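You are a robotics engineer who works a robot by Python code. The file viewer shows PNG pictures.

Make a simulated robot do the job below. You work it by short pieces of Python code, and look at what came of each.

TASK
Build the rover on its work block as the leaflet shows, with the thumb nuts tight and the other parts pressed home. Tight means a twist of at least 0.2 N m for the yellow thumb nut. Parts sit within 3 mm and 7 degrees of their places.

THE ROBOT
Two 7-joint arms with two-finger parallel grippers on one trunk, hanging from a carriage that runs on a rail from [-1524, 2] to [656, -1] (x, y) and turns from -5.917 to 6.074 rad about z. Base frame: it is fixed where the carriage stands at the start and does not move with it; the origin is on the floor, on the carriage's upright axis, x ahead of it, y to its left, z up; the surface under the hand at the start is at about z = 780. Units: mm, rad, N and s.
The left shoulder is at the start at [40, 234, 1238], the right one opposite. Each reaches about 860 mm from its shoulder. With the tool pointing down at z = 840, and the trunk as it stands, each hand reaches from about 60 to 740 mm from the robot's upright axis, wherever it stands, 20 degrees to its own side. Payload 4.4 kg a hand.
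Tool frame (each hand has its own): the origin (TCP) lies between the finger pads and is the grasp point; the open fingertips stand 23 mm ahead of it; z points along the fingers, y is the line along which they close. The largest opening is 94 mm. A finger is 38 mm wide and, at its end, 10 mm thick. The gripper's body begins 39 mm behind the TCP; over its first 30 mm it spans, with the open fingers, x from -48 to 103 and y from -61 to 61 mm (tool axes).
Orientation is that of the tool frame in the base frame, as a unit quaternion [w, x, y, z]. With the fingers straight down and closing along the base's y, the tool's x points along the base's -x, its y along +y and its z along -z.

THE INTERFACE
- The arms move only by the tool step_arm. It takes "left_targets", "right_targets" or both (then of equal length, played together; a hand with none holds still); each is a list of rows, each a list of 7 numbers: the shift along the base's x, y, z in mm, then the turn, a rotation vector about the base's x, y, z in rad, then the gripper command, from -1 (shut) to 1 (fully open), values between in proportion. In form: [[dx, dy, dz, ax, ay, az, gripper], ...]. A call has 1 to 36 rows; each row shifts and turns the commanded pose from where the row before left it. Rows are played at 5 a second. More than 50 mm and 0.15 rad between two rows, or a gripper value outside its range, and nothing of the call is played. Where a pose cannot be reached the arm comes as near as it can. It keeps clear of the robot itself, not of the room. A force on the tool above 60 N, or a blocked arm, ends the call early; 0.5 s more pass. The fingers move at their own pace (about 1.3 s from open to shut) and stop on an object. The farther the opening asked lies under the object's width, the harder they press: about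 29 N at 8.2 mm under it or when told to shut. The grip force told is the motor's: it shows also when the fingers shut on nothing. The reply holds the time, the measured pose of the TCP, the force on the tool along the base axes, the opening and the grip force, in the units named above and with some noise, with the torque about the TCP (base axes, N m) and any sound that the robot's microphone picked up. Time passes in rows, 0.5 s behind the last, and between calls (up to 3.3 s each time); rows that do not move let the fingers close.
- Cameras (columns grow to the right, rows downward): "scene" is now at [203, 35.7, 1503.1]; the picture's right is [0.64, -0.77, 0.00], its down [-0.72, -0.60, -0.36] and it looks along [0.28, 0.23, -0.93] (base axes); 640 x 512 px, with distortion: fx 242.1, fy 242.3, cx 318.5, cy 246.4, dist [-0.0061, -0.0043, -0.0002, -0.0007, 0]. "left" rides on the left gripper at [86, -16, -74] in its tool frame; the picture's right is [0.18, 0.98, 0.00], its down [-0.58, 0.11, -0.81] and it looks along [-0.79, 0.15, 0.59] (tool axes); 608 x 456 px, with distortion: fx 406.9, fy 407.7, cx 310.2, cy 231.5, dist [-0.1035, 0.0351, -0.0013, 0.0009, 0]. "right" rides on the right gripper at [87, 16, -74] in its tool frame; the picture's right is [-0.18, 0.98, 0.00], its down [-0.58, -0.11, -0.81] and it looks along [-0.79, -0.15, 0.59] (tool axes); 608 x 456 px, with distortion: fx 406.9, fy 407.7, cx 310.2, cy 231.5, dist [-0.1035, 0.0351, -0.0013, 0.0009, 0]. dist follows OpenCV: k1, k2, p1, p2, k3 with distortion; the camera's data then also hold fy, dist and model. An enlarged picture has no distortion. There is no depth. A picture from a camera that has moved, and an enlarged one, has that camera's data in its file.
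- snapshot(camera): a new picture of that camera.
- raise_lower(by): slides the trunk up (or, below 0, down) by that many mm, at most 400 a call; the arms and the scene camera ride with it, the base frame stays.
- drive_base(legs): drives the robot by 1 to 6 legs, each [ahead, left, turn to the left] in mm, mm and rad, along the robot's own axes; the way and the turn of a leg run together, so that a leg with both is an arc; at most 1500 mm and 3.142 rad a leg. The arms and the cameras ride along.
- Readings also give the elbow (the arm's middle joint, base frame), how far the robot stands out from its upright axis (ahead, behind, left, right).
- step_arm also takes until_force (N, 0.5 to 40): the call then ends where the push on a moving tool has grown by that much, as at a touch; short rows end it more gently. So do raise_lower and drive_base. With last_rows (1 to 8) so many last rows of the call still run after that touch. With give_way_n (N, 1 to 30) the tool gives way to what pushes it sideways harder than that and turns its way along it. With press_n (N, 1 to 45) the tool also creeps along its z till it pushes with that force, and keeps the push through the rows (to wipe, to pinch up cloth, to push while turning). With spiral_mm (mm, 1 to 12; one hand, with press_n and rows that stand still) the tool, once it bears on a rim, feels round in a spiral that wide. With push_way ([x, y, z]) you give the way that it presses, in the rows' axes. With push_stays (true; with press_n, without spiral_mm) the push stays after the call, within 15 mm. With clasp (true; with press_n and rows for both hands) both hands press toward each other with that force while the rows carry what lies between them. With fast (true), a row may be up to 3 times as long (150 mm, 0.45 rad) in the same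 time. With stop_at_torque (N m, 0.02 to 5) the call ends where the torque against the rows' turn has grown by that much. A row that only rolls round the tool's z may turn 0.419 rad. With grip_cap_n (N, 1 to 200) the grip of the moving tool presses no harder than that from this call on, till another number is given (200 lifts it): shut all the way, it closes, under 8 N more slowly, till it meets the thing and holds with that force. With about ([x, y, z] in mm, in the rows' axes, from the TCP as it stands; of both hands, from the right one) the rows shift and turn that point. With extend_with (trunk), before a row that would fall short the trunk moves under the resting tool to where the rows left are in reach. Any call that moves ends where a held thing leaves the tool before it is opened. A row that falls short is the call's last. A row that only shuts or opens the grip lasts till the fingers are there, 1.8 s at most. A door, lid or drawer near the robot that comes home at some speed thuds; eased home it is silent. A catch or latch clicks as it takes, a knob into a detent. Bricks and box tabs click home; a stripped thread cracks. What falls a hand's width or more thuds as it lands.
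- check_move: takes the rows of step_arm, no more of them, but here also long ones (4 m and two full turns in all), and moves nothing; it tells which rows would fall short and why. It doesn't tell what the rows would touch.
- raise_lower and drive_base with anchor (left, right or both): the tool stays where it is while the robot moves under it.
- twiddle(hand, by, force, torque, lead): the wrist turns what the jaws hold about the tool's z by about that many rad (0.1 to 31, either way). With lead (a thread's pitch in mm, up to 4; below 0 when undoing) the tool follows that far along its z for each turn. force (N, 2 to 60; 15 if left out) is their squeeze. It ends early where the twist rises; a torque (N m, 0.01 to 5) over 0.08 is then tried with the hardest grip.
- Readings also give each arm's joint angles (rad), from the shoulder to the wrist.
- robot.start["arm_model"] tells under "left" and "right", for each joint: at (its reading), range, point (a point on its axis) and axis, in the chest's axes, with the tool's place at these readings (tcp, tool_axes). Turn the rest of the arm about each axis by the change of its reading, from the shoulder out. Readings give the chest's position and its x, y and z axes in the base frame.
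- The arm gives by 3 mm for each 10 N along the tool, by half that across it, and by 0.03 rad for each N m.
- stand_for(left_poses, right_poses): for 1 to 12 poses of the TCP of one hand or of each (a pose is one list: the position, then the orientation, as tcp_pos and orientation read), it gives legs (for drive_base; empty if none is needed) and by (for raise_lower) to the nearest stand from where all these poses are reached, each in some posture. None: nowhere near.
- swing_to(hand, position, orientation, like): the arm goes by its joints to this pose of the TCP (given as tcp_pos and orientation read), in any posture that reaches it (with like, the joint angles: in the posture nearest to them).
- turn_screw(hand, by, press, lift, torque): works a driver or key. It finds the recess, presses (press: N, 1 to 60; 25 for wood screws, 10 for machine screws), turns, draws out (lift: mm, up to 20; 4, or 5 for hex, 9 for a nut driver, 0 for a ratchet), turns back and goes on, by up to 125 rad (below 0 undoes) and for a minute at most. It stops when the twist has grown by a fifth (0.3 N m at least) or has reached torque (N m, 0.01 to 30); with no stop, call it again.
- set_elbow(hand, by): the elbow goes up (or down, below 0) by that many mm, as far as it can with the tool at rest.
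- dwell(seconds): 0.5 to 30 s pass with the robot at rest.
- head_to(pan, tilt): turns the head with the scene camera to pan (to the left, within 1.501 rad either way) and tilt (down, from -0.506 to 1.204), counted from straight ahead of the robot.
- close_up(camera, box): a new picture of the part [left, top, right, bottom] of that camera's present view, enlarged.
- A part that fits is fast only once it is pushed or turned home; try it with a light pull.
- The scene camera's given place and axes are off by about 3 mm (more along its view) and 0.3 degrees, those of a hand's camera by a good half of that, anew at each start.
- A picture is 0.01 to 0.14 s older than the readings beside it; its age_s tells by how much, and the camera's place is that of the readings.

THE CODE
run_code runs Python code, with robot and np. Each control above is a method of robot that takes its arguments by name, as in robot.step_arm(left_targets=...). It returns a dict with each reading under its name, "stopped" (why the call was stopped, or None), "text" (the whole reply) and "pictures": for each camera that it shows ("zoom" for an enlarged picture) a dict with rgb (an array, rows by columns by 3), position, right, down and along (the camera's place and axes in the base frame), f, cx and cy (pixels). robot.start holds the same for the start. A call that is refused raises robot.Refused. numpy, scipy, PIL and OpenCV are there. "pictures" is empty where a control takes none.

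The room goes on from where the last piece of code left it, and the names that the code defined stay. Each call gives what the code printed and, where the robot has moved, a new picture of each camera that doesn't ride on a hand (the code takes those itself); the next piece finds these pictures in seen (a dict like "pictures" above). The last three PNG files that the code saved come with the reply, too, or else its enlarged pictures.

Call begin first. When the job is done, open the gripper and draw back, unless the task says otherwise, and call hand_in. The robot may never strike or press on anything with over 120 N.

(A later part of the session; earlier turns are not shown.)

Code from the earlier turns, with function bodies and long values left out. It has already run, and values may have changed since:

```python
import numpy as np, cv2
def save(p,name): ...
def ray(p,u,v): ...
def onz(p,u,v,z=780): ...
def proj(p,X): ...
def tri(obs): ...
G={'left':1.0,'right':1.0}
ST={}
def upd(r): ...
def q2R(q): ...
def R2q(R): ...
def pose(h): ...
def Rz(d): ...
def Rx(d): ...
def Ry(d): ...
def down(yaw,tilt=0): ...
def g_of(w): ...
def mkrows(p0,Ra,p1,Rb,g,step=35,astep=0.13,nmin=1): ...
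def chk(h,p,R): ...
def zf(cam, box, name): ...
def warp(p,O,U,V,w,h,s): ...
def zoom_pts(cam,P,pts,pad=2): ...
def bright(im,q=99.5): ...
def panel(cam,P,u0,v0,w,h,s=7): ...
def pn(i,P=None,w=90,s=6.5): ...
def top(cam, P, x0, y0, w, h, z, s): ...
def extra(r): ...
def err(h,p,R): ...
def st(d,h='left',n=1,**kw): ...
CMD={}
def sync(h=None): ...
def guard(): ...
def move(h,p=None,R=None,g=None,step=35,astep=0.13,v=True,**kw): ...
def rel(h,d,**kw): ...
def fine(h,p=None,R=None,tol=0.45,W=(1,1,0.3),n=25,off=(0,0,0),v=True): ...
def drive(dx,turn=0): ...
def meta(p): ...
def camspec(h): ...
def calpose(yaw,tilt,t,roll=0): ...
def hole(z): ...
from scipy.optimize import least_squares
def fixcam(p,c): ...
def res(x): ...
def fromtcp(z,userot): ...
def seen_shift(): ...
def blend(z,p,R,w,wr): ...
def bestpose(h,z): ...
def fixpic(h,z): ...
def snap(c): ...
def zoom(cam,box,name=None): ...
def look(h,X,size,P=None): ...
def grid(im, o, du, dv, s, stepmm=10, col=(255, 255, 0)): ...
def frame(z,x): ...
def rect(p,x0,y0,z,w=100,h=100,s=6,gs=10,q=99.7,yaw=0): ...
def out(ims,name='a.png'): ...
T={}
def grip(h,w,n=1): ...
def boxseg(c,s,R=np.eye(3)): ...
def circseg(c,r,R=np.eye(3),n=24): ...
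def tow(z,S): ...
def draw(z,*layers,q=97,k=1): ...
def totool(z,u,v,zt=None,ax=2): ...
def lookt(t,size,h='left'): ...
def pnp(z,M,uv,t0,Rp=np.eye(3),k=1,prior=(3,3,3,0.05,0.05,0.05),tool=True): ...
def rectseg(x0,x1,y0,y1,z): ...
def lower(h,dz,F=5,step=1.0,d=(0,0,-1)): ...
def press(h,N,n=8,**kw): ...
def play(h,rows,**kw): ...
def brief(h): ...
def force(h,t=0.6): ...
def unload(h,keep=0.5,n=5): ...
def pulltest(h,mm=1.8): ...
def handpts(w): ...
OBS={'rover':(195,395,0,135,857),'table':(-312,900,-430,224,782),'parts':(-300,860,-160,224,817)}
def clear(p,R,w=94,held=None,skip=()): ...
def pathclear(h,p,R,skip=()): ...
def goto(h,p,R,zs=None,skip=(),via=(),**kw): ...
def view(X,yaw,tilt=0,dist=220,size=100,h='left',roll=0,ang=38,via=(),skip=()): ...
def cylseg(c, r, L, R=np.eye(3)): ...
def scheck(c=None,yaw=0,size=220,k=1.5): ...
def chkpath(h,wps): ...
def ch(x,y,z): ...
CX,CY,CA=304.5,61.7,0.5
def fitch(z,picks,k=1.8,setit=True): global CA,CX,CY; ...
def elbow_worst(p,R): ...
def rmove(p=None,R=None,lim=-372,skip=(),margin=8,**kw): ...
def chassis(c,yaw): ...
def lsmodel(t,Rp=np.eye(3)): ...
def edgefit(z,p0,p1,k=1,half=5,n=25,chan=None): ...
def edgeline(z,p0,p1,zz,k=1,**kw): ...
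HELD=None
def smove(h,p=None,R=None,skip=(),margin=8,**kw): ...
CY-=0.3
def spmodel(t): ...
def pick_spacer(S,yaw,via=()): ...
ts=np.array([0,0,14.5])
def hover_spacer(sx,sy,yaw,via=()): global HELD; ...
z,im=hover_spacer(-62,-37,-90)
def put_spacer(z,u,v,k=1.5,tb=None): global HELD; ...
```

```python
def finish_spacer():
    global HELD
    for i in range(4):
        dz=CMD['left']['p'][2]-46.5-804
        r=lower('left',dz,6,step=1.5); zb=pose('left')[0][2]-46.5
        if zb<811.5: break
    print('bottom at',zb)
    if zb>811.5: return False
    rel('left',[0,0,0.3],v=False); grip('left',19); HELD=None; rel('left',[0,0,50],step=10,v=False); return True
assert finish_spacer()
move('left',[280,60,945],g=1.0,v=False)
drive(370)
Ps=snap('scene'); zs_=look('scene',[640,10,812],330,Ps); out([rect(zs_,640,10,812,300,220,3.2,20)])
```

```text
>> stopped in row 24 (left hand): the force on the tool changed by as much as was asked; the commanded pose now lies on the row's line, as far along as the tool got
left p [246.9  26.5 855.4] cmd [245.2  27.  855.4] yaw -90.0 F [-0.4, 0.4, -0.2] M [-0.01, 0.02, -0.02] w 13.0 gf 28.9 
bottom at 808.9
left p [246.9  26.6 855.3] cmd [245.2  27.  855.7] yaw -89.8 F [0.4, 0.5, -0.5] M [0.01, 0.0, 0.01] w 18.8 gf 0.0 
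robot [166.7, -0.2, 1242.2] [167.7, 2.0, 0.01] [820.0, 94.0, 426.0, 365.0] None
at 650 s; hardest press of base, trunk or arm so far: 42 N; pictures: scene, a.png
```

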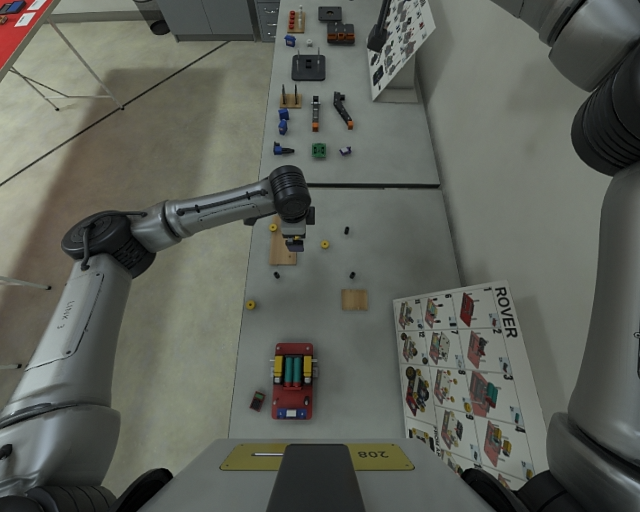

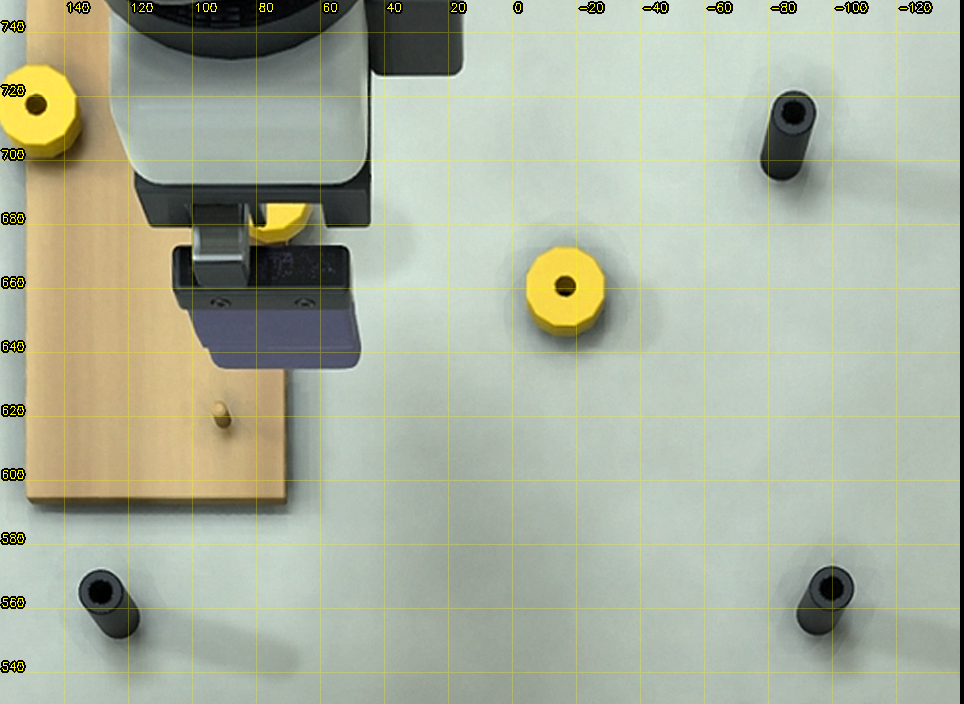

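```python
def silfit(z,mask,ptsfun,x0,near):
    n,lab,stt,cen=cv2.connectedComponentsWithStats(mask.astype(np.uint8))
    i=min([j for j in range(1,n) if stt[j,4]>2000],key=lambda j:np.linalg.norm(cen[j]-near))
    C=max(cv2.findContours((lab==i).astype(np.uint8),cv2.RETR_EXTERNAL,cv2.CHAIN_APPROX_NONE)[0],key=len)[:,0].astype(float)
    H_,W_=mask.shape; C=C[(C[:,0]>1)&(C[:,1]>1)&(C[:,0]<W_-2)&(C[:,1]<H_-2)][::6]
    def f(x):
        uv=proj(z,(z['Rt']@ptsfun(x).T).T+z['tcp']); hull=cv2.convexHull(uv.astype(np.float32))
        return np.array([cv2.pointPolygonTest(hull,(float(a),float(b)),True) for a,b in C])
    s=least_squares(f,x0,loss='soft_l1',f_scale=1.5,diff_step=None,x_scale=1,jac=lambda x:np.stack([(f(x+e*0.1)-f(x-e*0.1))/0.2 for e in np.eye(len(x))],1))
    return s.x,np.median(np.abs(s.fun))
def cylpts(c,r,h,n=36): 
    a=np.linspace(0,2*np.pi,n,endpoint=False); P=np.stack([r*np.cos(a),r*np.sin(a),0*a],1)+c
    return np.vstack([P,P+[0,0,h]])
def centre_spacer():
    for it in range(2):
        z=lookt([0,0,30],60); g=z['rgb'].astype(float).mean(2); bg=np.percentile(g,70)
        x,e=silfit(z,cv2.morphologyEx((g<0.45*bg).astype(np.uint8),cv2.MORPH_OPEN,np.ones((5,5))),lambda x:cylpts([x[0],x[1],14.5],7,32),np.zeros(2),np.array([304,227]))
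        print('spacer in tool',x,e)
        if e>3: raise RuntimeError('bad fit')
        if np.linalg.norm(x)<0.6 or it==1: break
        rel('left',z['Rt']@np.r_[x,0],v=False)
    return x,z
def fetch_spacer(S,yaw=-90):
    global ts
    pick_spacer(S,yaw); x,z=centre_spacer(); ts=np.array([x[0],0,14.5]); im=draw(z,tow(z,spmodel([x[0],x[1],14.5])))
    grip('left',0); rel('left',[0,0,10],step=3,v=False); rel('left',[0,0,105],v=False); return im
a=fetch_spacer([715.3,-88.5])
smove('left',[680,30,942],v=False); drive(-370)
z,im=hover_spacer(56,-37,-90); out([a,im])
```

```text
left p [715.4 -88.7 826.7] cmd [715.3 -88.5 826.5] yaw -89.8 F [1.4, 0.1, 0.2] M [0.0, -0.02, -0.01] w 39.6 gf 0.2 
spacer in tool [-0.503 -1.071] 1.0763440754331282
spacer in tool [-0.039  0.153] 1.5350199725470222
left p [715.4 -89.9 826.4] cmd [714.3 -89.3 826.5] yaw -89.8 F [0.1, 0.3, 0.1] M [-0.02, 0.01, 0.0] w 12.9 gf 28.5 
robot [-204.0, -0.5, 1244.1] [-204.8, 0.8, 0.003] [821.0, 94.0, 394.0, 365.0] None
left p [363.4  28.7 914.9] cmd [363.   27.9 915.9] yaw -90.2 F [0.3, -0.9, -0.8] M [0.0, -0.02, 0.03] w 12.0 gf 28.9
at 666 s; hardest press of base, trunk or arm so far: 42 N; pictures: scene, a.png
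```

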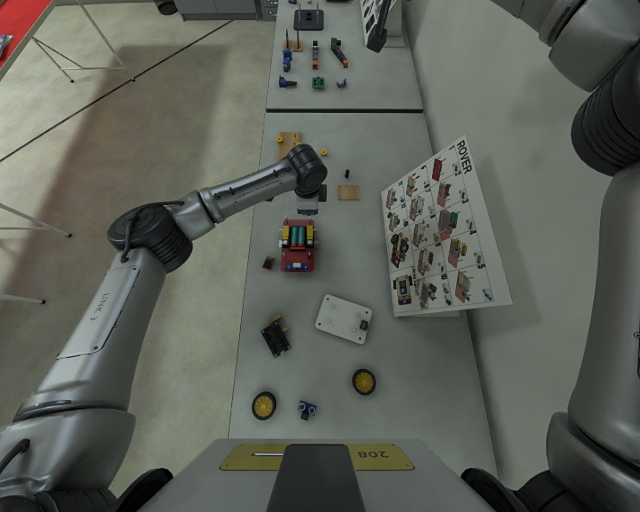

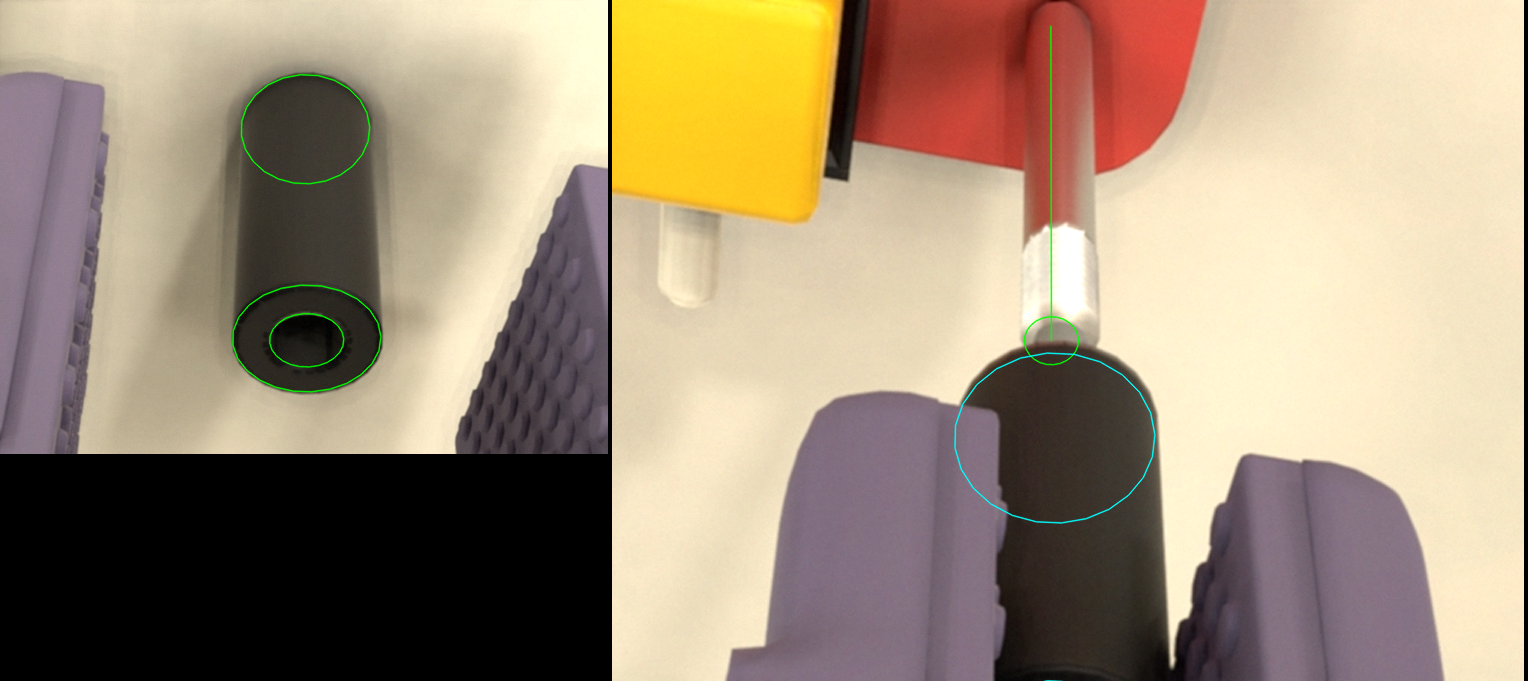

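```python
def put_spacer(z,u,v,k=1.5,tb=None):
    X=onz(z,(u+.5)/k-.5,(v+.5)/k-.5,856); tb=ts+[0,0,32] if tb is None else np.array(tb)
    d=X-(z['tcp']+z['Rt']@tb); print('offset',d); rel('left',[d[0],d[1],-8],step=5,v=False)
    r=lower('left',14,4,step=0.7)
    if r['stopped']: return False
    return finish_spacer()
ok=put_spacer(z,448,343,tb=[0.45,0.1,47.3]); print(ok)
```

```text
offset [  0.539  -1.42  -12.374]
left p [362.6  27.3 892.7] cmd [363.5  26.7 893.5] yaw -90.2 F [0.2, 0.1, 0.2] M [0.0, 0.02, 0.0] w 12.0 gf 28.8 
  >> stopped in row 28 (left hand): the force on the tool changed by as much as was asked; the commanded pose now lies on the row's line, as far along as the tool got
left p [364.1  26.6 856.3] cmd [363.5  26.7 856.3] yaw -90.2 F [-0.1, 0.2, -0.4] M [-0.02, -0.01, -0.01] w 12.0 gf 29.4 
bottom at 809.8
left p [364.1  26.7 856.2] cmd [363.5  26.7 856.6] yaw -90.2 F [0.6, -0.1, -0.1] M [0.05, 0.0, 0.0] w 19.0 gf 0.1 
True
at 680 s; hardest press of base, trunk or arm so far: 42 N; pictures: scene
```

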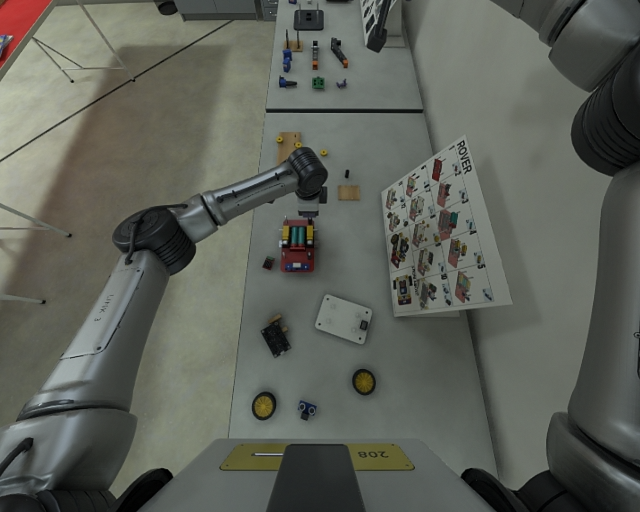

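```python
move('left',[340,20,945],v=False); drive(250)
a=fetch_spacer([565.5,-100.8])
smove('left',[560,60,942],v=False); drive(-250)
z,im=hover_spacer(56,37,-90); out([im])
```

```text
robot [47.1, -0.9, 1243.3] [52.5, -1.0, 0.0] [821.0, 94.0, 375.0, 365.0] None
left p [ 565.5 -100.8  826.8] cmd [ 565.5 -100.8  826.6] yaw -89.8 F [0.3, 0.2, -0.2] M [0.03, -0.02, -0.03] w 40.1 gf 0.2 
spacer in tool [-1.055  0.049] 1.2683258133300659
spacer in tool [0.109 0.148] 1.2096803370394233
left p [ 565.3 -100.1  826.9] cmd [ 565.5 -101.5  826.6] yaw -89.8 F [-0.7, 0.4, -0.1] M [0.02, 0.0, 0.02] w 12.7 gf 28.6 
robot [-201.8, 1.2, 1244.2] [-201.2, -1.2, 0.003] [820.0, 94.0, 423.0, 365.0] None
left p [364.3 101.7 916.1] cmd [363.2 101.5 916.4] yaw -90.2 F [-0.4, -0.9, -0.1] M [-0.05, 0.01, -0.04] w 12.7 gf 29.0
at 699 s; hardest press of base, trunk or arm so far: 42 N; pictures: scene, a.png
```

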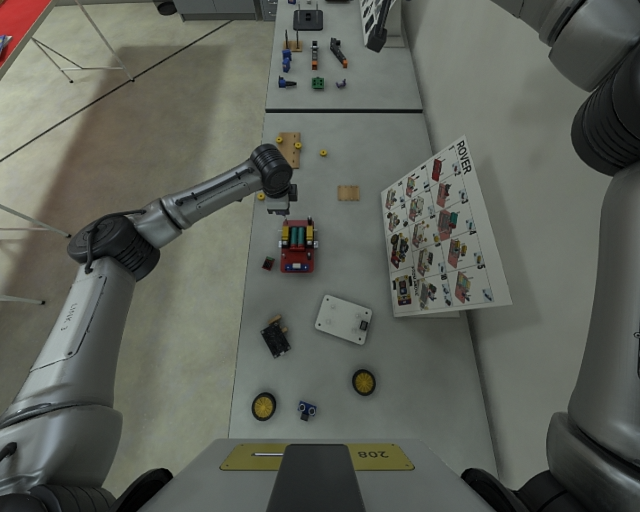

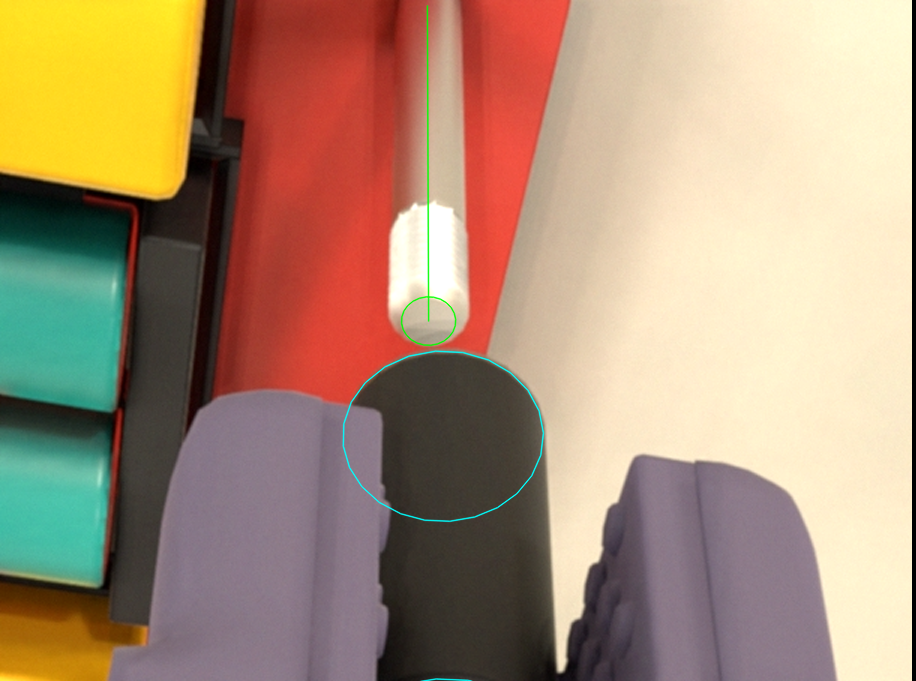

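```python
ok=put_spacer(z,429,320,tb=[0.2,0.15,46.5]); print(ok); assert ok
move('left',[340,110,945],v=False); drive(200)
a=fetch_spacer([565,127.5])
drive(-200)
z,im=hover_spacer(-62,37,-90); out([im])
```

```text
offset [ -1.09   -0.029 -13.827]
left p [362.8 101.1 894.1] cmd [362.5 101.3 894.2] yaw -90.2 F [0.0, -0.3, -0.3] M [0.02, -0.03, 0.02] w 12.6 gf 28.4 
  >> stopped in row 30 (left hand): the force on the tool changed by as much as was asked; the commanded pose now lies on the row's line, as far along as the tool got
left p [363.  101.3 855.3] cmd [362.5 101.3 855.3] yaw -90.2 F [-0.7, -0.4, 0.2] M [0.02, 0.02, -0.01] w 12.6 gf 28.9 
bottom at 808.8
left p [363.  101.4 855.3] cmd [362.5 101.3 855.6] yaw -90.2 F [0.5, 0.6, 1.1] M [0.02, 0.01, -0.02] w 18.7 gf 0.1 
True
robot [-7.7, 0.1, 1243.7] [-8.6, 4.1, 0.005] [820.0, 94.0, 455.0, 365.0] None
left p [565.1 127.4 826.3] cmd [565.  127.5 826.5] yaw -90.2 F [-0.1, 0.2, -0.3] M [0.01, -0.02, 0.05] w 39.5 gf 0.1 
spacer in tool [-0.745 -0.865] 1.160387368212192
spacer in tool [-0.615  0.407] 1.1643419467923146
left p [564.9 126.4 826.6] cmd [564.5 126.8 826.5] yaw -90.2 F [-0.2, -0.8, 1.2] M [0.03, -0.04, 0.01] w 12.5 gf 28.9 
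robot [-205.9, 0.3, 1243.8] [-207.3, 3.0, 0.0] [821.0, 94.0, 456.0, 365.0] None
left p [243.2 102.2 916.6] cmd [244.1 102.  916.5] yaw -90.2 F [-0.1, -0.2, 0.1] M [-0.03, 0.0, -0.03] w 12.3 gf 29.3
at 729 s; hardest press of base, trunk or arm so far: 42 N; pictures: scene, a.png
```

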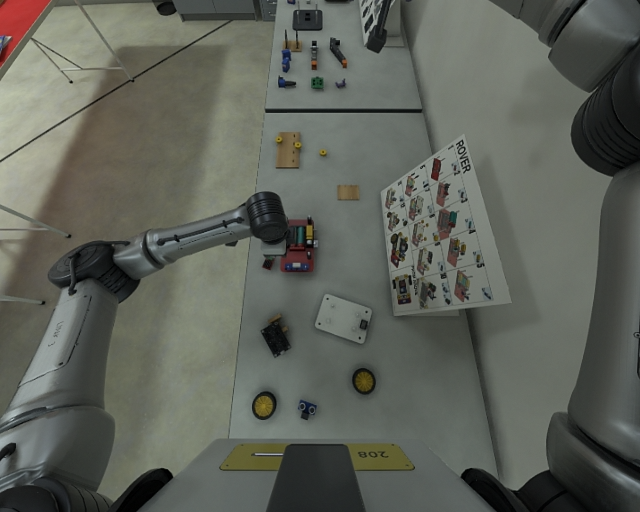

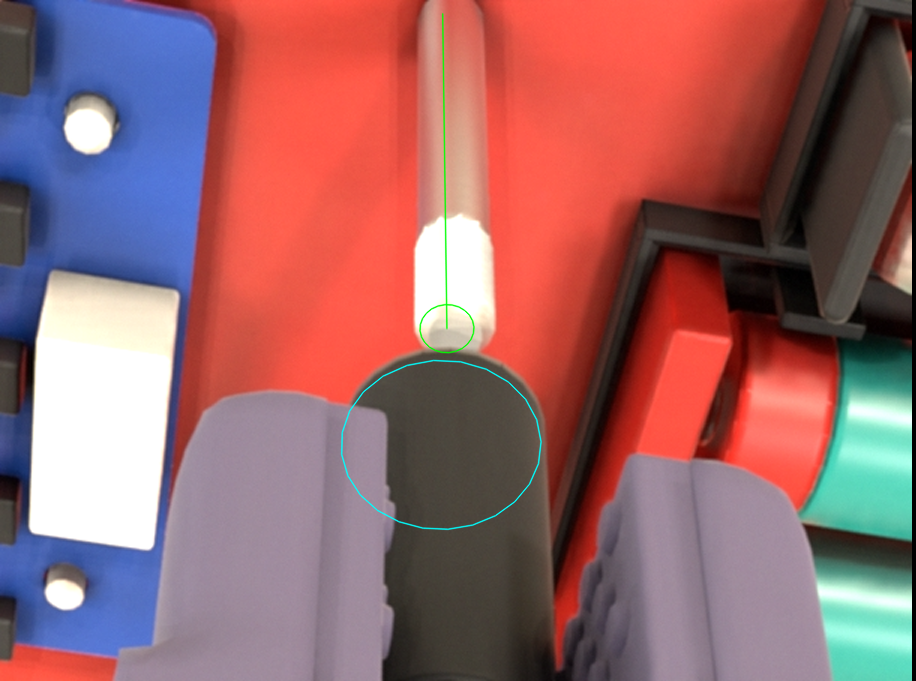

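```python
ok=put_spacer(z,454,336,tb=[-0.1,0.3,47.3]); print(ok); assert ok
move('left',[260,80,950],g=1.0,v=False); drive(-190)
DK=np.array([72,-70,790.])
Da=view(DK,-110,10,300,190); Db=view(DK,-20,-5,300,190)
out([draw(Da,k=1.4)],'a.png'); out([draw(Db,k=1.4)],'b.png')
```

```text
offset [  0.856  -0.824 -13.232]
left p [246.5 102.2 894.7] cmd [245.4 101.4 894.2] yaw -90.2 F [-0.3, 0.6, 0.3] M [0.02, 0.02, 0.01] w 12.3 gf 29.7 
  >> stopped in row 6 (left hand): the force on the tool changed by as much as was asked; the commanded pose now lies on the row's line, as far along as the tool got
left p [245.5 100.7 890.7] cmd [245.4 101.4 890.7] yaw -90.2 F [0.1, 1.2, -0.1] M [0.01, 0.03, 0.02] w 12.3 gf 29.0 
  >> stopped in row 26 (left hand): the force on the tool changed by as much as was asked; the commanded pose now lies on the row's line, as far along as the tool got
left p [245.9  99.3 855.6] cmd [245.4 101.4 855.6] yaw -90.2 F [-0.6, 0.3, 0.9] M [-0.01, -0.03, -0.01] w 12.3 gf 29.0 
bottom at 809.1
left p [245.9  99.5 855.6] cmd [245.4 101.4 855.9] yaw -89.9 F [0.1, -1.5, 0.5] M [0.04, -0.01, 0.0] w 19.0 gf 0.0 
True
robot [-397.6, 0.2, 1244.4] [-400.5, -0.5, 0.0] [821.0, 94.0, 452.0, 365.0] None
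at 752 s; hardest press of base, trunk or arm so far: 42 N; pictures: scene, a.png, b.png
```

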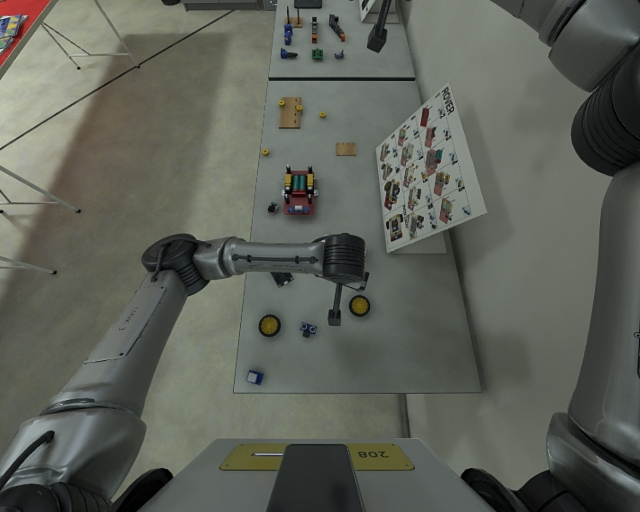

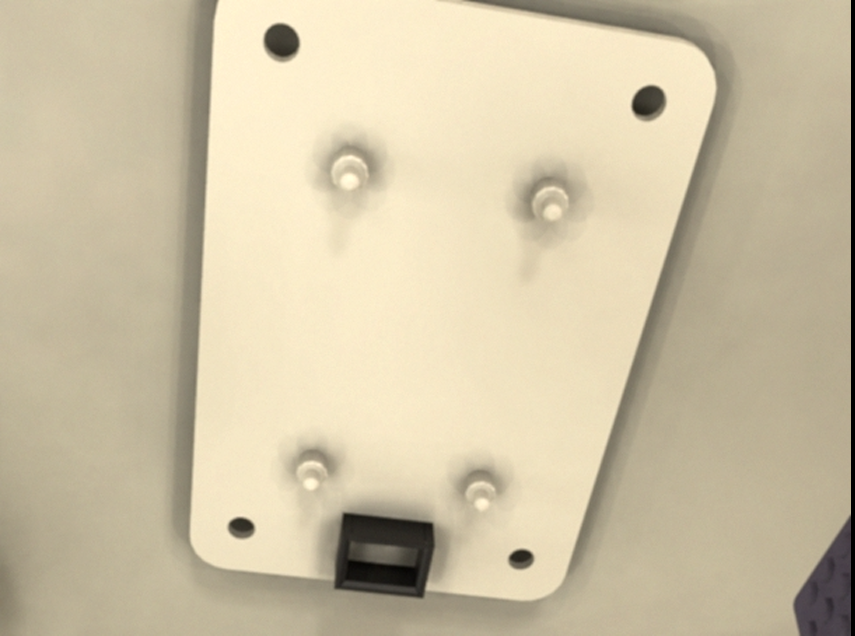

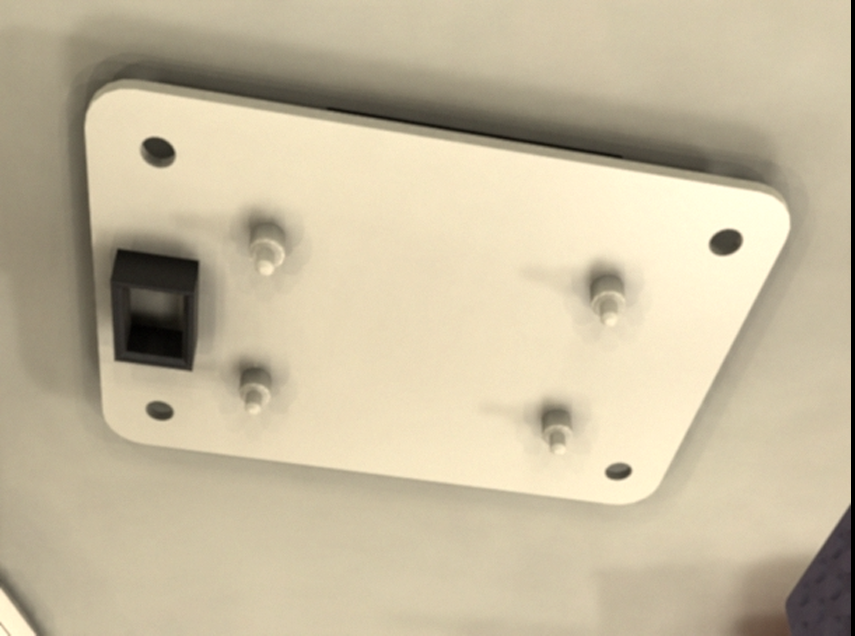

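```python
def K(z,u,v,k): return (z,(u+.5)/k-.5,(v+.5)/k-.5)
pp={'h-+':((282,42),(726,242)),'h++':((649,103),(618,471)),'h--':((241,528),(158,152)),'h+-':((521,559),(160,411)),
'p-+':((349,182),(610,320)),'p++':((552,213),(558,449)),'p--':((310,484),(265,271)),'p+-':((481,504),(253,409)),
's-+':((339,540),(195,291)),'s++':((434,549),(192,371)),'s--':((335,588),(111,282)),'s+-':((423,597),(115,361)),'c':((350,172),(608,298)),'sb':((343,514),(199,261))}
for k,(a,b) in pp.items(): T[k],e=tri([K(Da,*a,1.4),K(Db,*b,1.4)])
dc=(T['h-+']+T['h++']+T['h--']+T['h+-'])/4; d=(T['h-+']+T['h++']-T['h--']-T['h+-'])/2; da=np.degrees(np.arctan2(d[1],d[0])); print(dc,da)
for k in pp: print(k,(Rz(-da)@(T[k]-dc)).round(1))
print(np.linalg.norm(onz(Da,264/1.4,42/1.4,dc[2])-onz(Da,300/1.4,42/1.4,dc[2])))
```

```text
[ 70.26  -71.147 793.704] 70.98150324162414
h-+ [59.1 37.2 -0. ]
h++ [ 59.1 -37.2  -0.3]
h-- [-59.1  37.2   0.3]
h+- [-59.1 -37.2   0.1]
p-+ [38.2 21.3 10.4]
p++ [ 38.1 -20.9  10. ]
p-- [-35.7  21.3  11. ]
p+- [-35.9 -20.9  10.3]
s-+ [-50.4  12.8  11.4]
s++ [-50.7 -11.5  10.5]
s-- [-67.7  11.5  10.3]
s+- [-67.7 -11.8  10. ]
c [37.9 21.2  3.9]
sb [-50.6  11.8   0.6]
6.978333385162611
at 752 s; hardest press of base, trunk or arm so far: 42 N; pictures: none, as the robot has not moved
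```

```python
def dkmodel(t,Rp):
    S=rectseg(-72,72,-50,50,0)+rectseg(-67.7,-50.5,-11.9,11.9,10.4)
    for x in(-59,59):
        for y in(-37,37): S+=circseg([x,y,0],3.5)
    for x in(-36,38):
        for y in(-21,21): S+=[(np.array([x,y,0.]),np.array([x,y,10.4]))]
    return [(np.array(t)+Rp@a,np.array(t)+Rp@b) for a,b in S]
Rd=down(da); pd_=dc+Rz(da)@np.array([-61,0,0]); pd_[2]=817.8
td=Rd.T@(dc-pd_); Rdp=Rd.T@Rz(da); print(td,Rdp)
move('left',[*CMD['left']['p'][:2],935],g=g_of(38),v=False)
goto('left',pd_+[0,0,35],Rd)
move('left',pd_,step=5,until_force=3)
z0=zoom('left',[110,0,510,300]); out([draw(z0,tow(z0,dkmodel(td,Rdp)),k=1.4)]); print(ST['left_joint angles'])
```

```text
[-61.      0.     24.096] [[-1.  0.  0.]
 [-0.  1.  0.]
 [ 0.  0. -1.]]
left p [  49.3 -128.1  852.4] cmd [  50.2 -128.7  852.7] yaw 70.8 F [-1.1, -0.9, -0.7] M [0.01, -0.03, 0.02] w 37.6 gf 0.0 
left p [  51.  -129.2  818. ] cmd [  50.5 -128.9  817.8] yaw 70.8 F [0.8, 0.3, 0.1] M [-0.04, -0.02, 0.0] w 37.6 gf 0.1 
[0.836, -0.091, -1.332, 1.23, 0.787, -1.566, 2.468]
at 760 s; hardest press of base, trunk or arm so far: 42 N; pictures: scene, a.png
```

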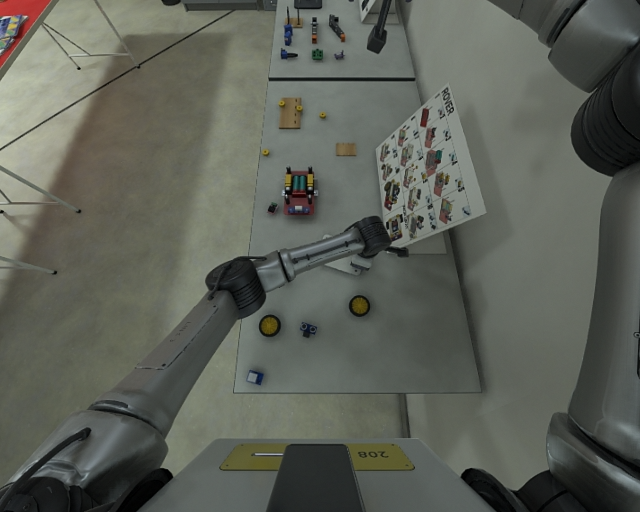

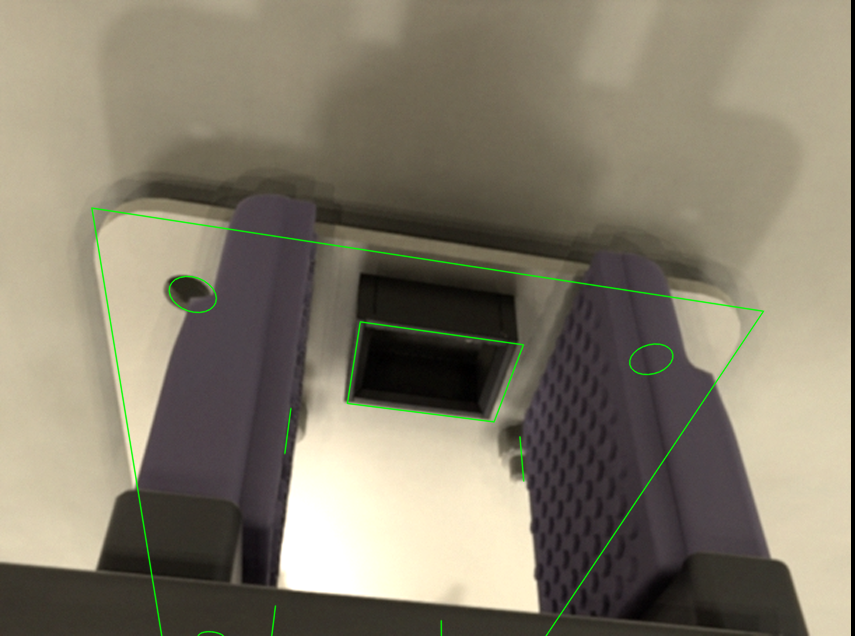

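```python
grip('left',0); rel('left',[0,0,25],step=2)
z=zoom('left',[110,0,510,300]); a=draw(z,tow(z,dkmodel(td,Rdp)))
upd(robot.dwell(seconds=4)); brief('left')
z=zoom('left',[110,0,510,300]); b=draw(z,tow(z,dkmodel(td,Rdp)))
out([a,b])
```

```text
left p [  51.  -129.3  818. ] cmd [  50.5 -128.9  817.8] yaw 70.8 F [0.2, -0.4, -0.2] M [0.02, -0.02, -0.01] w 22.9 gf 29.1 
left p [  50.5 -130.   842.2] cmd [  50.5 -129.1  842.7] yaw 70.8 F [0.4, -0.1, -0.7] M [-0.02, 0.03, 0.01] w 22.9 gf 29.1 
left p [  50.7 -129.9  841.9] cmd [  50.5 -129.1  842.7] yaw 70.8 F [-0.1, -0.4, -0.4] M [-0.03, 0.0, -0.03] w 22.9 gf 28.9
at 768 s; hardest press of base, trunk or arm so far: 42 N; pictures: scene, a.png
```

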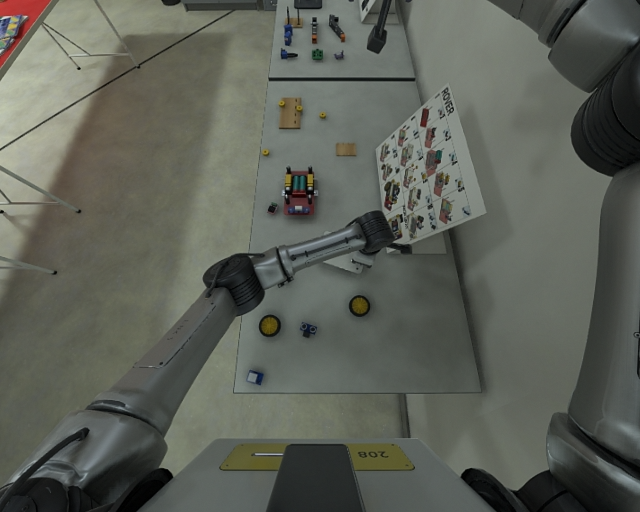

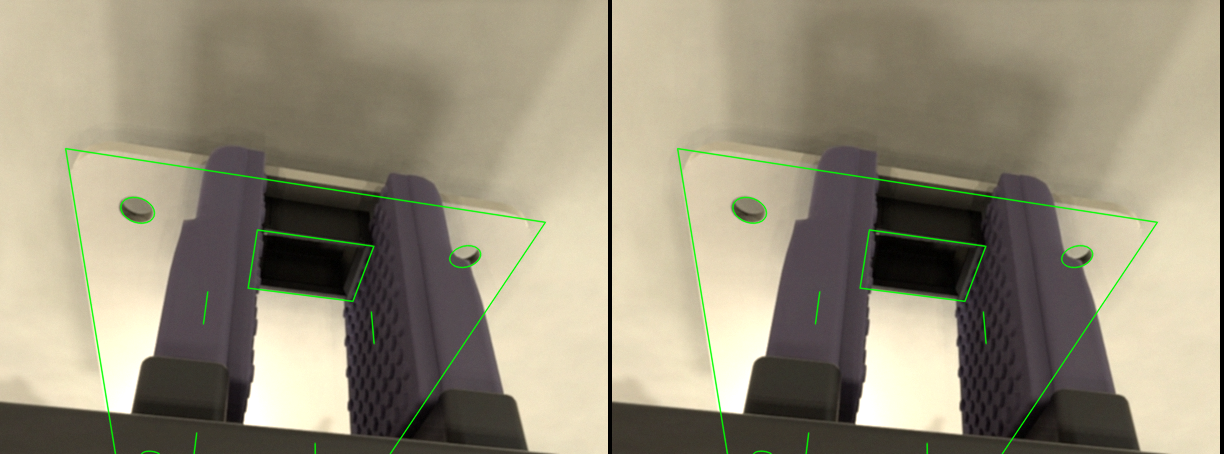

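```python
HELD=np.array([(x,y,38) for x in np.linspace(-133,11,7) for y in(-50,0,50)])
rel('left',[0,0,105],step=15,v=False)
smove('left',[50,30,950],down(0),step=20,astep=0.08,v=False)
drive(190)
Rd=down(CA)
smove('left',ch(-3,0,915)-Rd@td,Rd,step=20,v=False)
move('left',ch(-3,0,888)-Rd@td,Rd,step=5,until_force=3)
z=zoom('left',[110,0,510,300]); out([draw(z,chassis((CX,CY),CA),tow(z,dkmodel(td,Rdp)),q=90,k=1.8)])
```

```text
robot [-202.6, 1.0, 1245.5] [-209.8, -1.1, 0.007] [823.0, 94.0, 410.0, 366.0] None
left p [240.6  63.7 912. ] cmd [242.   64.1 912.1] yaw 0.2 F [-0.2, -0.6, -0.9] M [-0.04, 0.06, -0.01] w 22.9 gf 29.2
at 777 s; hardest press of base, trunk or arm so far: 42 N; pictures: scene, a.png
```

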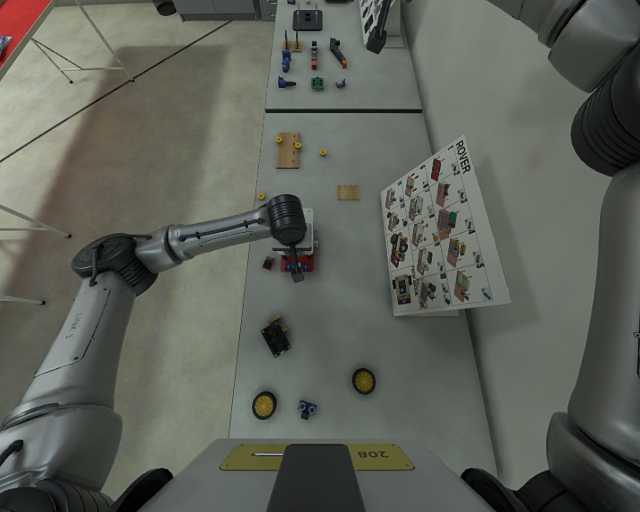

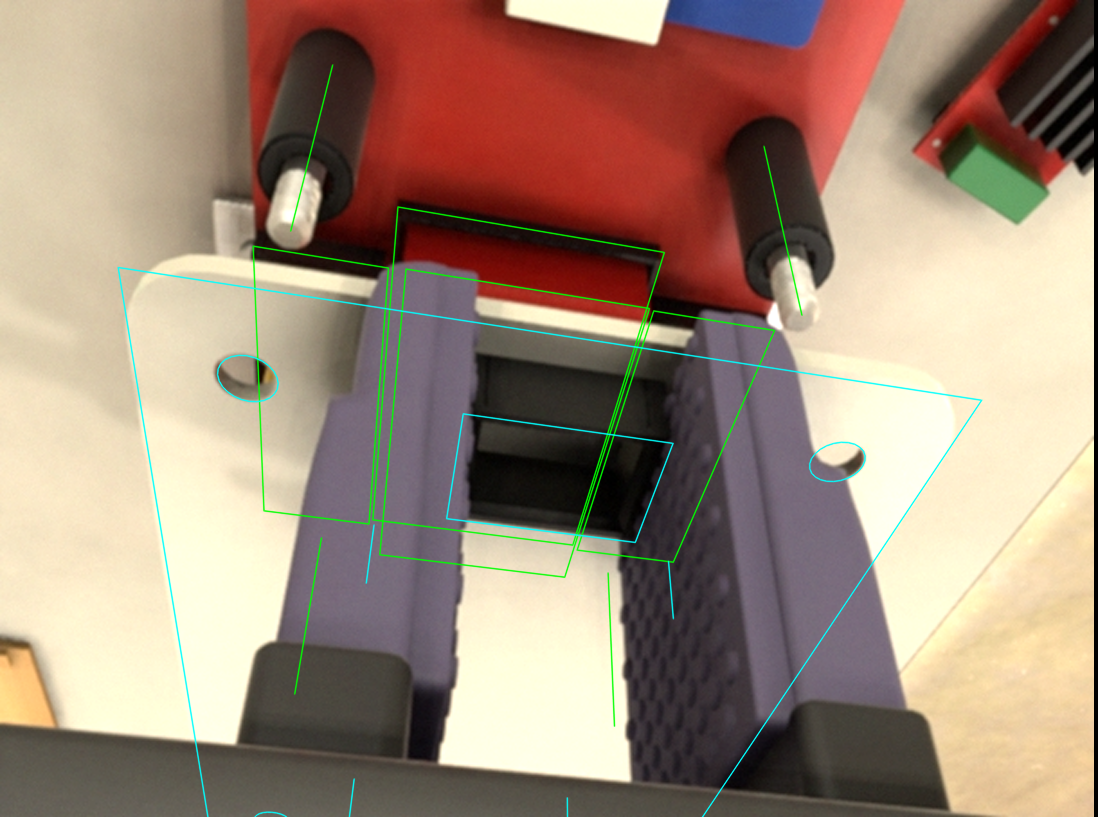

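```python
fitch(z,[((-62,-37,856),(290,234)),((-62,37,856),(801,318))])
Rd=down(CA); move('left',ch(-3,0,870)-Rd@td,Rd,step=4,until_force=2)
lower('left',8,2,step=0.5)
z=zoom('left',[130,60,480,260]); out([draw(z,chassis((CX,CY),CA)[-6:],[],q=95,k=1.5)]); print(z['tcp'][2]-24.1)
```

```text
dx,dy,dyaw,dz [ 0.41  0.01 -0.01  0.12] rms 0.11
left p [242.8  63.2 894.7] cmd [243.   64.  894.3] yaw 0.2 F [-0.7, -0.7, -0.7] M [0.02, 0.04, -0.03] w 22.9 gf 28.6 
left p [242.8  64.  887.5] cmd [243.   64.  886.5] yaw 0.2 F [0.0, -1.2, -1.0] M [0.0, 0.0, 0.0] w 22.9 gf 29.1 
862.6554289773642
at 782 s; hardest press of base, trunk or arm so far: 42 N; pictures: scene, a.png
```

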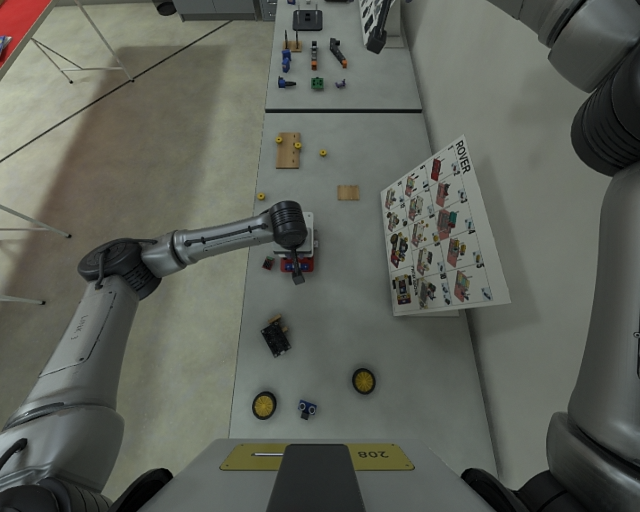

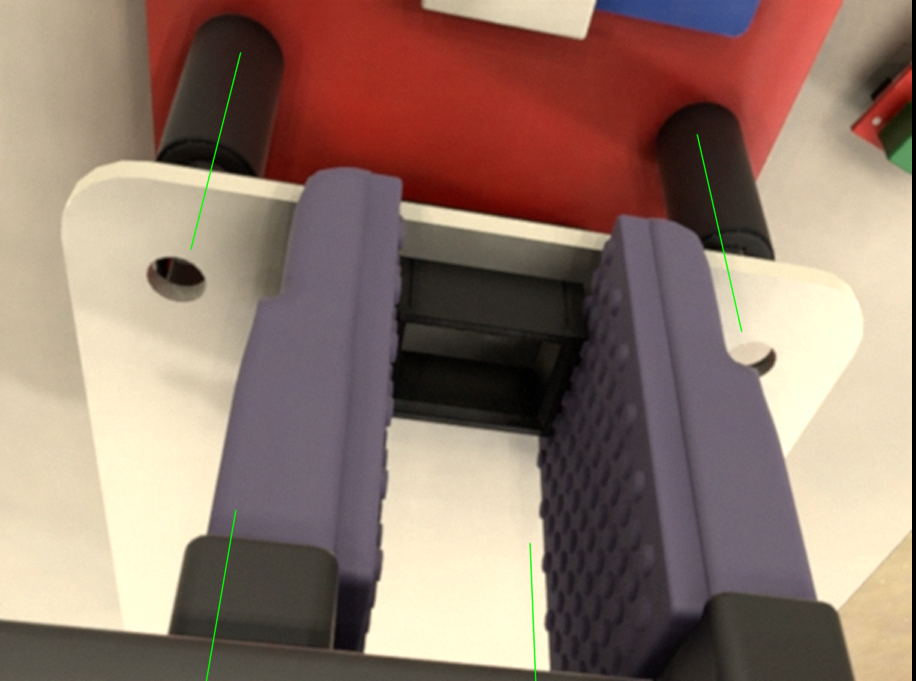

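```python
for i in range(6):
    play('left',[[0,0,-0.5,0,0,0,G['left']]]*3+[[0,0,0,0,0,0,G['left']]]*3); brief('left')
    if ST['left_wrist_force'][2]>1.5 or ST['left_moment'][1]<-0.08: break
z=zoom('left',[130,60,480,260]); out([draw(z,[],tow(z,dkmodel(td,Rdp)),q=95,k=1.5)]); print(z['tcp'][2]-24.1)
```

```text
left p [242.6  64.7 885.4] cmd [242.9  64.1 885.1] yaw 0.3 F [-0.6, 0.7, -1.8] M [-0.02, 0.07, 0.0] w 22.9 gf 28.7 
left p [242.2  63.8 884.9] cmd [242.8  64.1 883.8] yaw 0.3 F [-0.5, 0.1, -0.5] M [0.0, 0.06, 0.02] w 22.9 gf 28.3 
left p [242.4  66.1 881.8] cmd [242.7  64.4 882.2] yaw 0.3 F [0.3, -1.0, -0.6] M [-0.01, 0.04, 0.0] w 22.9 gf 28.9 
left p [242.7  63.6 880.5] cmd [242.7  64.3 880.7] yaw 0.3 F [-0.2, -0.4, -0.4] M [-0.01, 0.04, -0.01] w 22.9 gf 28.6 
left p [242.5  63.6 879.5] cmd [242.7  64.2 879.2] yaw 0.2 F [0.4, -0.8, -1.0] M [0.0, 0.05, -0.05] w 22.9 gf 29.3 
left p [241.7  64.6 878.2] cmd [242.6  64.2 877.8] yaw 0.2 F [0.7, 0.6, -1.2] M [0.0, 0.03, -0.01] w 22.9 gf 28.7 
853.699819875083
at 790 s; hardest press of base, trunk or arm so far: 42 N; pictures: scene, a.png
```

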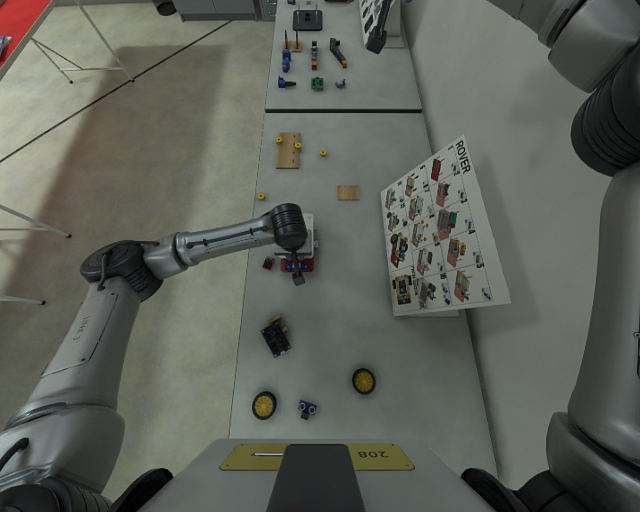

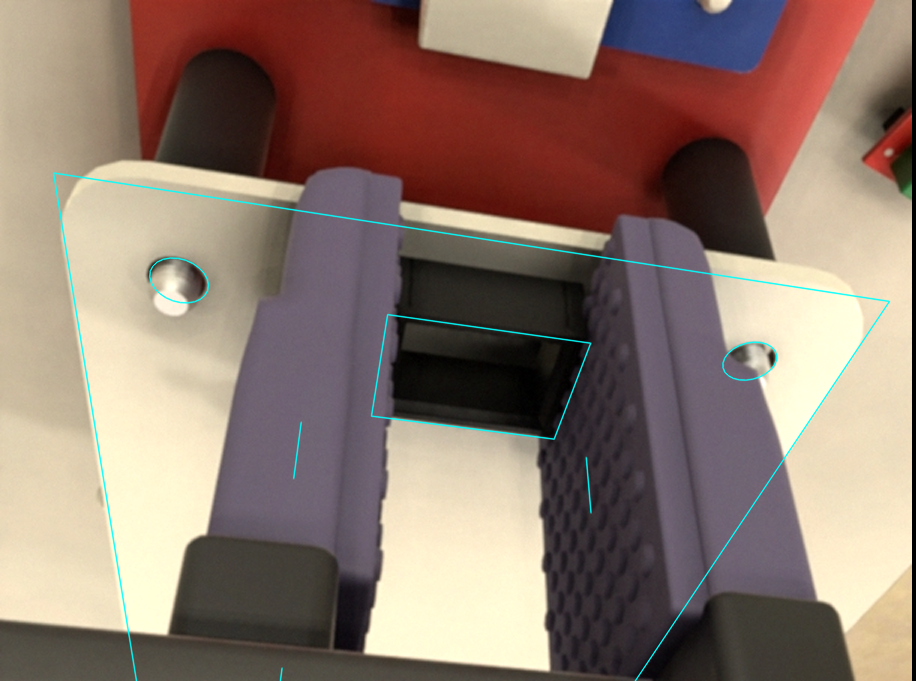

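```python
lower('left',14,3,step=0.5); print(pose('left')[0][2]-24.1)
if pose('left')[0][2]-24.1>846.5:
    lower('left',7,4,step=0.5); print(pose('left')[0][2]-24.1)
grip('left',30); HELD=None; rel('left',[0,0,70],step=10,v=False); grip('left',94)
Va=view(ch(-3,0,835),-90,-25,280,190,ang=45)
out([draw(Va,q=95,k=1.6)[::-1,::-1]])
```

```text
>> stopped in row 11 (left hand): the force on the tool changed by as much as was asked; the commanded pose now lies on the row's line, as far along as the tool got
left p [242.2  64.2 871.6] cmd [242.6  64.2 871.6] yaw 0.2 F [-0.3, 0.3, 0.6] M [0.05, 0.03, 0.01] w 22.9 gf 28.8 
847.5
  >> stopped in row 6 (left hand): the force on the tool changed by as much as was asked; the commanded pose now lies on the row's line, as far along as the tool got
left p [242.3  64.3 871.1] cmd [242.6  64.2 871.1] yaw 0.2 F [0.2, 0.2, -0.4] M [-0.01, 0.03, 0.03] w 22.9 gf 29.4 
847.0
left p [242.3  64.2 871.1] cmd [242.6  64.2 871.1] yaw 0.2 F [-0.3, 1.1, 0.4] M [-0.05, 0.0, 0.02] w 29.6 gf 0.2 
left p [242.3  63.4 941.6] cmd [242.5  63.9 941.3] yaw -0.0 F [-0.3, -0.1, -0.7] M [0.03, 0.01, 0.03] w 93.9 gf 0.1
at 801 s; hardest press of base, trunk or arm so far: 42 N; pictures: scene, a.png
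```

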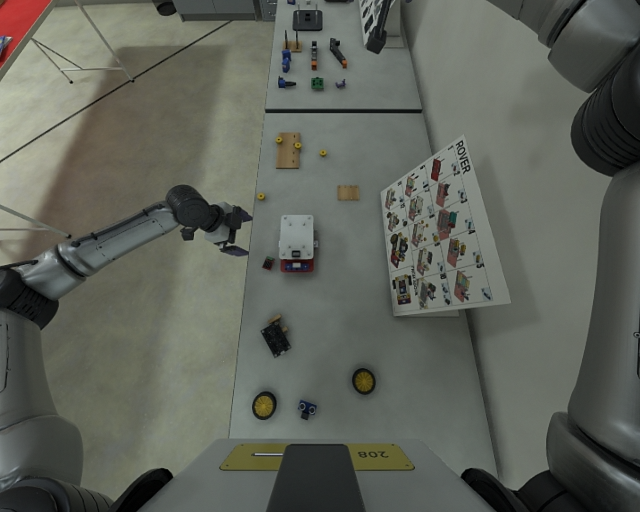

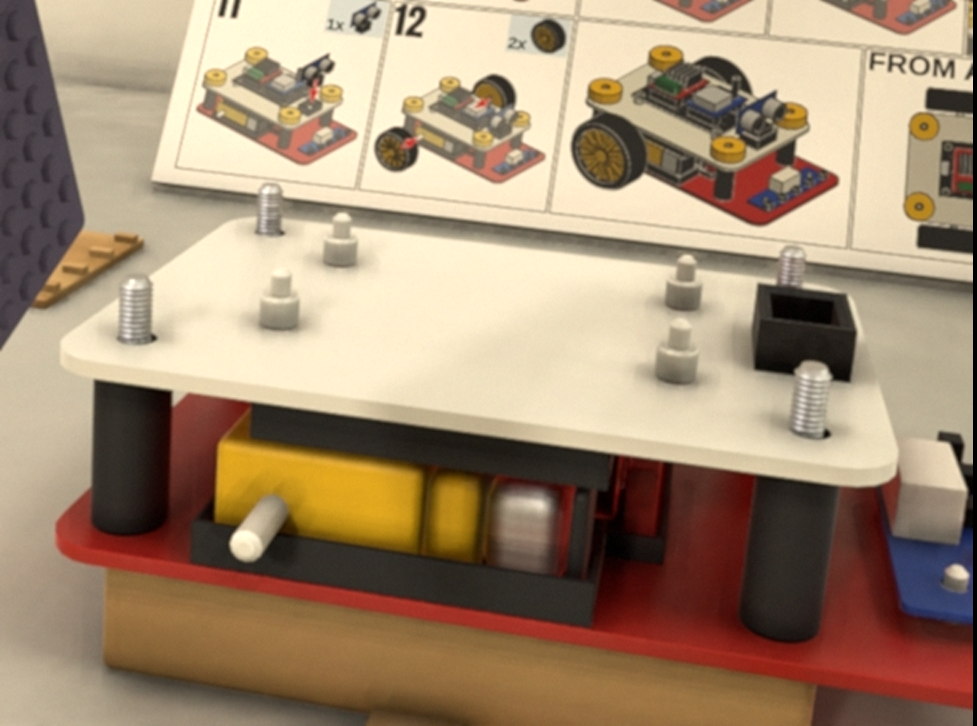

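```python
OBS['rover']=(197,378,0,129,857)
goto('left',ch(-2,0,905),down(-90),g=-1,v=False); grip('left',0)
move('left',ch(-2,0,875),step=6,until_force=3)
lower('left',12,3,step=0.5)
play('left',[[0,0,-0.7,0,0,0,-1]]*9); brief('left')
rel('left',[0,0,70],step=6,v=False); grip('left',94)
Vs=view(ch(-3,0,850),-90,10,290,170)
out([draw(Vs,chassis((CX,CY),CA)[-6:],dkmodel(ch(-3,0,844.5),Rz(CA)),q=99,k=1.5)],'a.png')
```

```text
left p [304.9  65.7 906.2] cmd [305.1  64.6 905.2] yaw -90.0 F [0.0, 0.1, -1.1] M [-0.05, -0.02, 0.0] w 0.1 gf 22.6 
left p [303.7  65.9 875.1] cmd [304.9  64.6 875. ] yaw -90.0 F [0.1, -0.2, 0.4] M [0.0, -0.03, -0.02] w 0.1 gf 23.0 
  >> stopped in row 20 (left hand): the force on the tool changed by as much as was asked; the commanded pose now lies on the row's line, as far along as the tool got
left p [304.5  66.1 867. ] cmd [304.9  64.6 867. ] yaw -90.0 F [0.6, -0.1, 0.1] M [-0.03, 0.02, 0.05] w 0.1 gf 22.6 
left p [304.9  66.  866.8] cmd [304.9  64.6 860.7] yaw -90.0 F [-3.0, 0.9, 13.6] M [0.04, 0.07, 0.03] w 0.1 gf 23.0 
left p [303.2  64.3 929.7] cmd [304.1  64.5 930.3] yaw -90.0 F [0.6, 0.1, -0.4] M [-0.01, 0.02, -0.01] w 94.1 gf 0.0
at 819 s; hardest press of base, trunk or arm so far: 42 N; pictures: scene, a.png
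```

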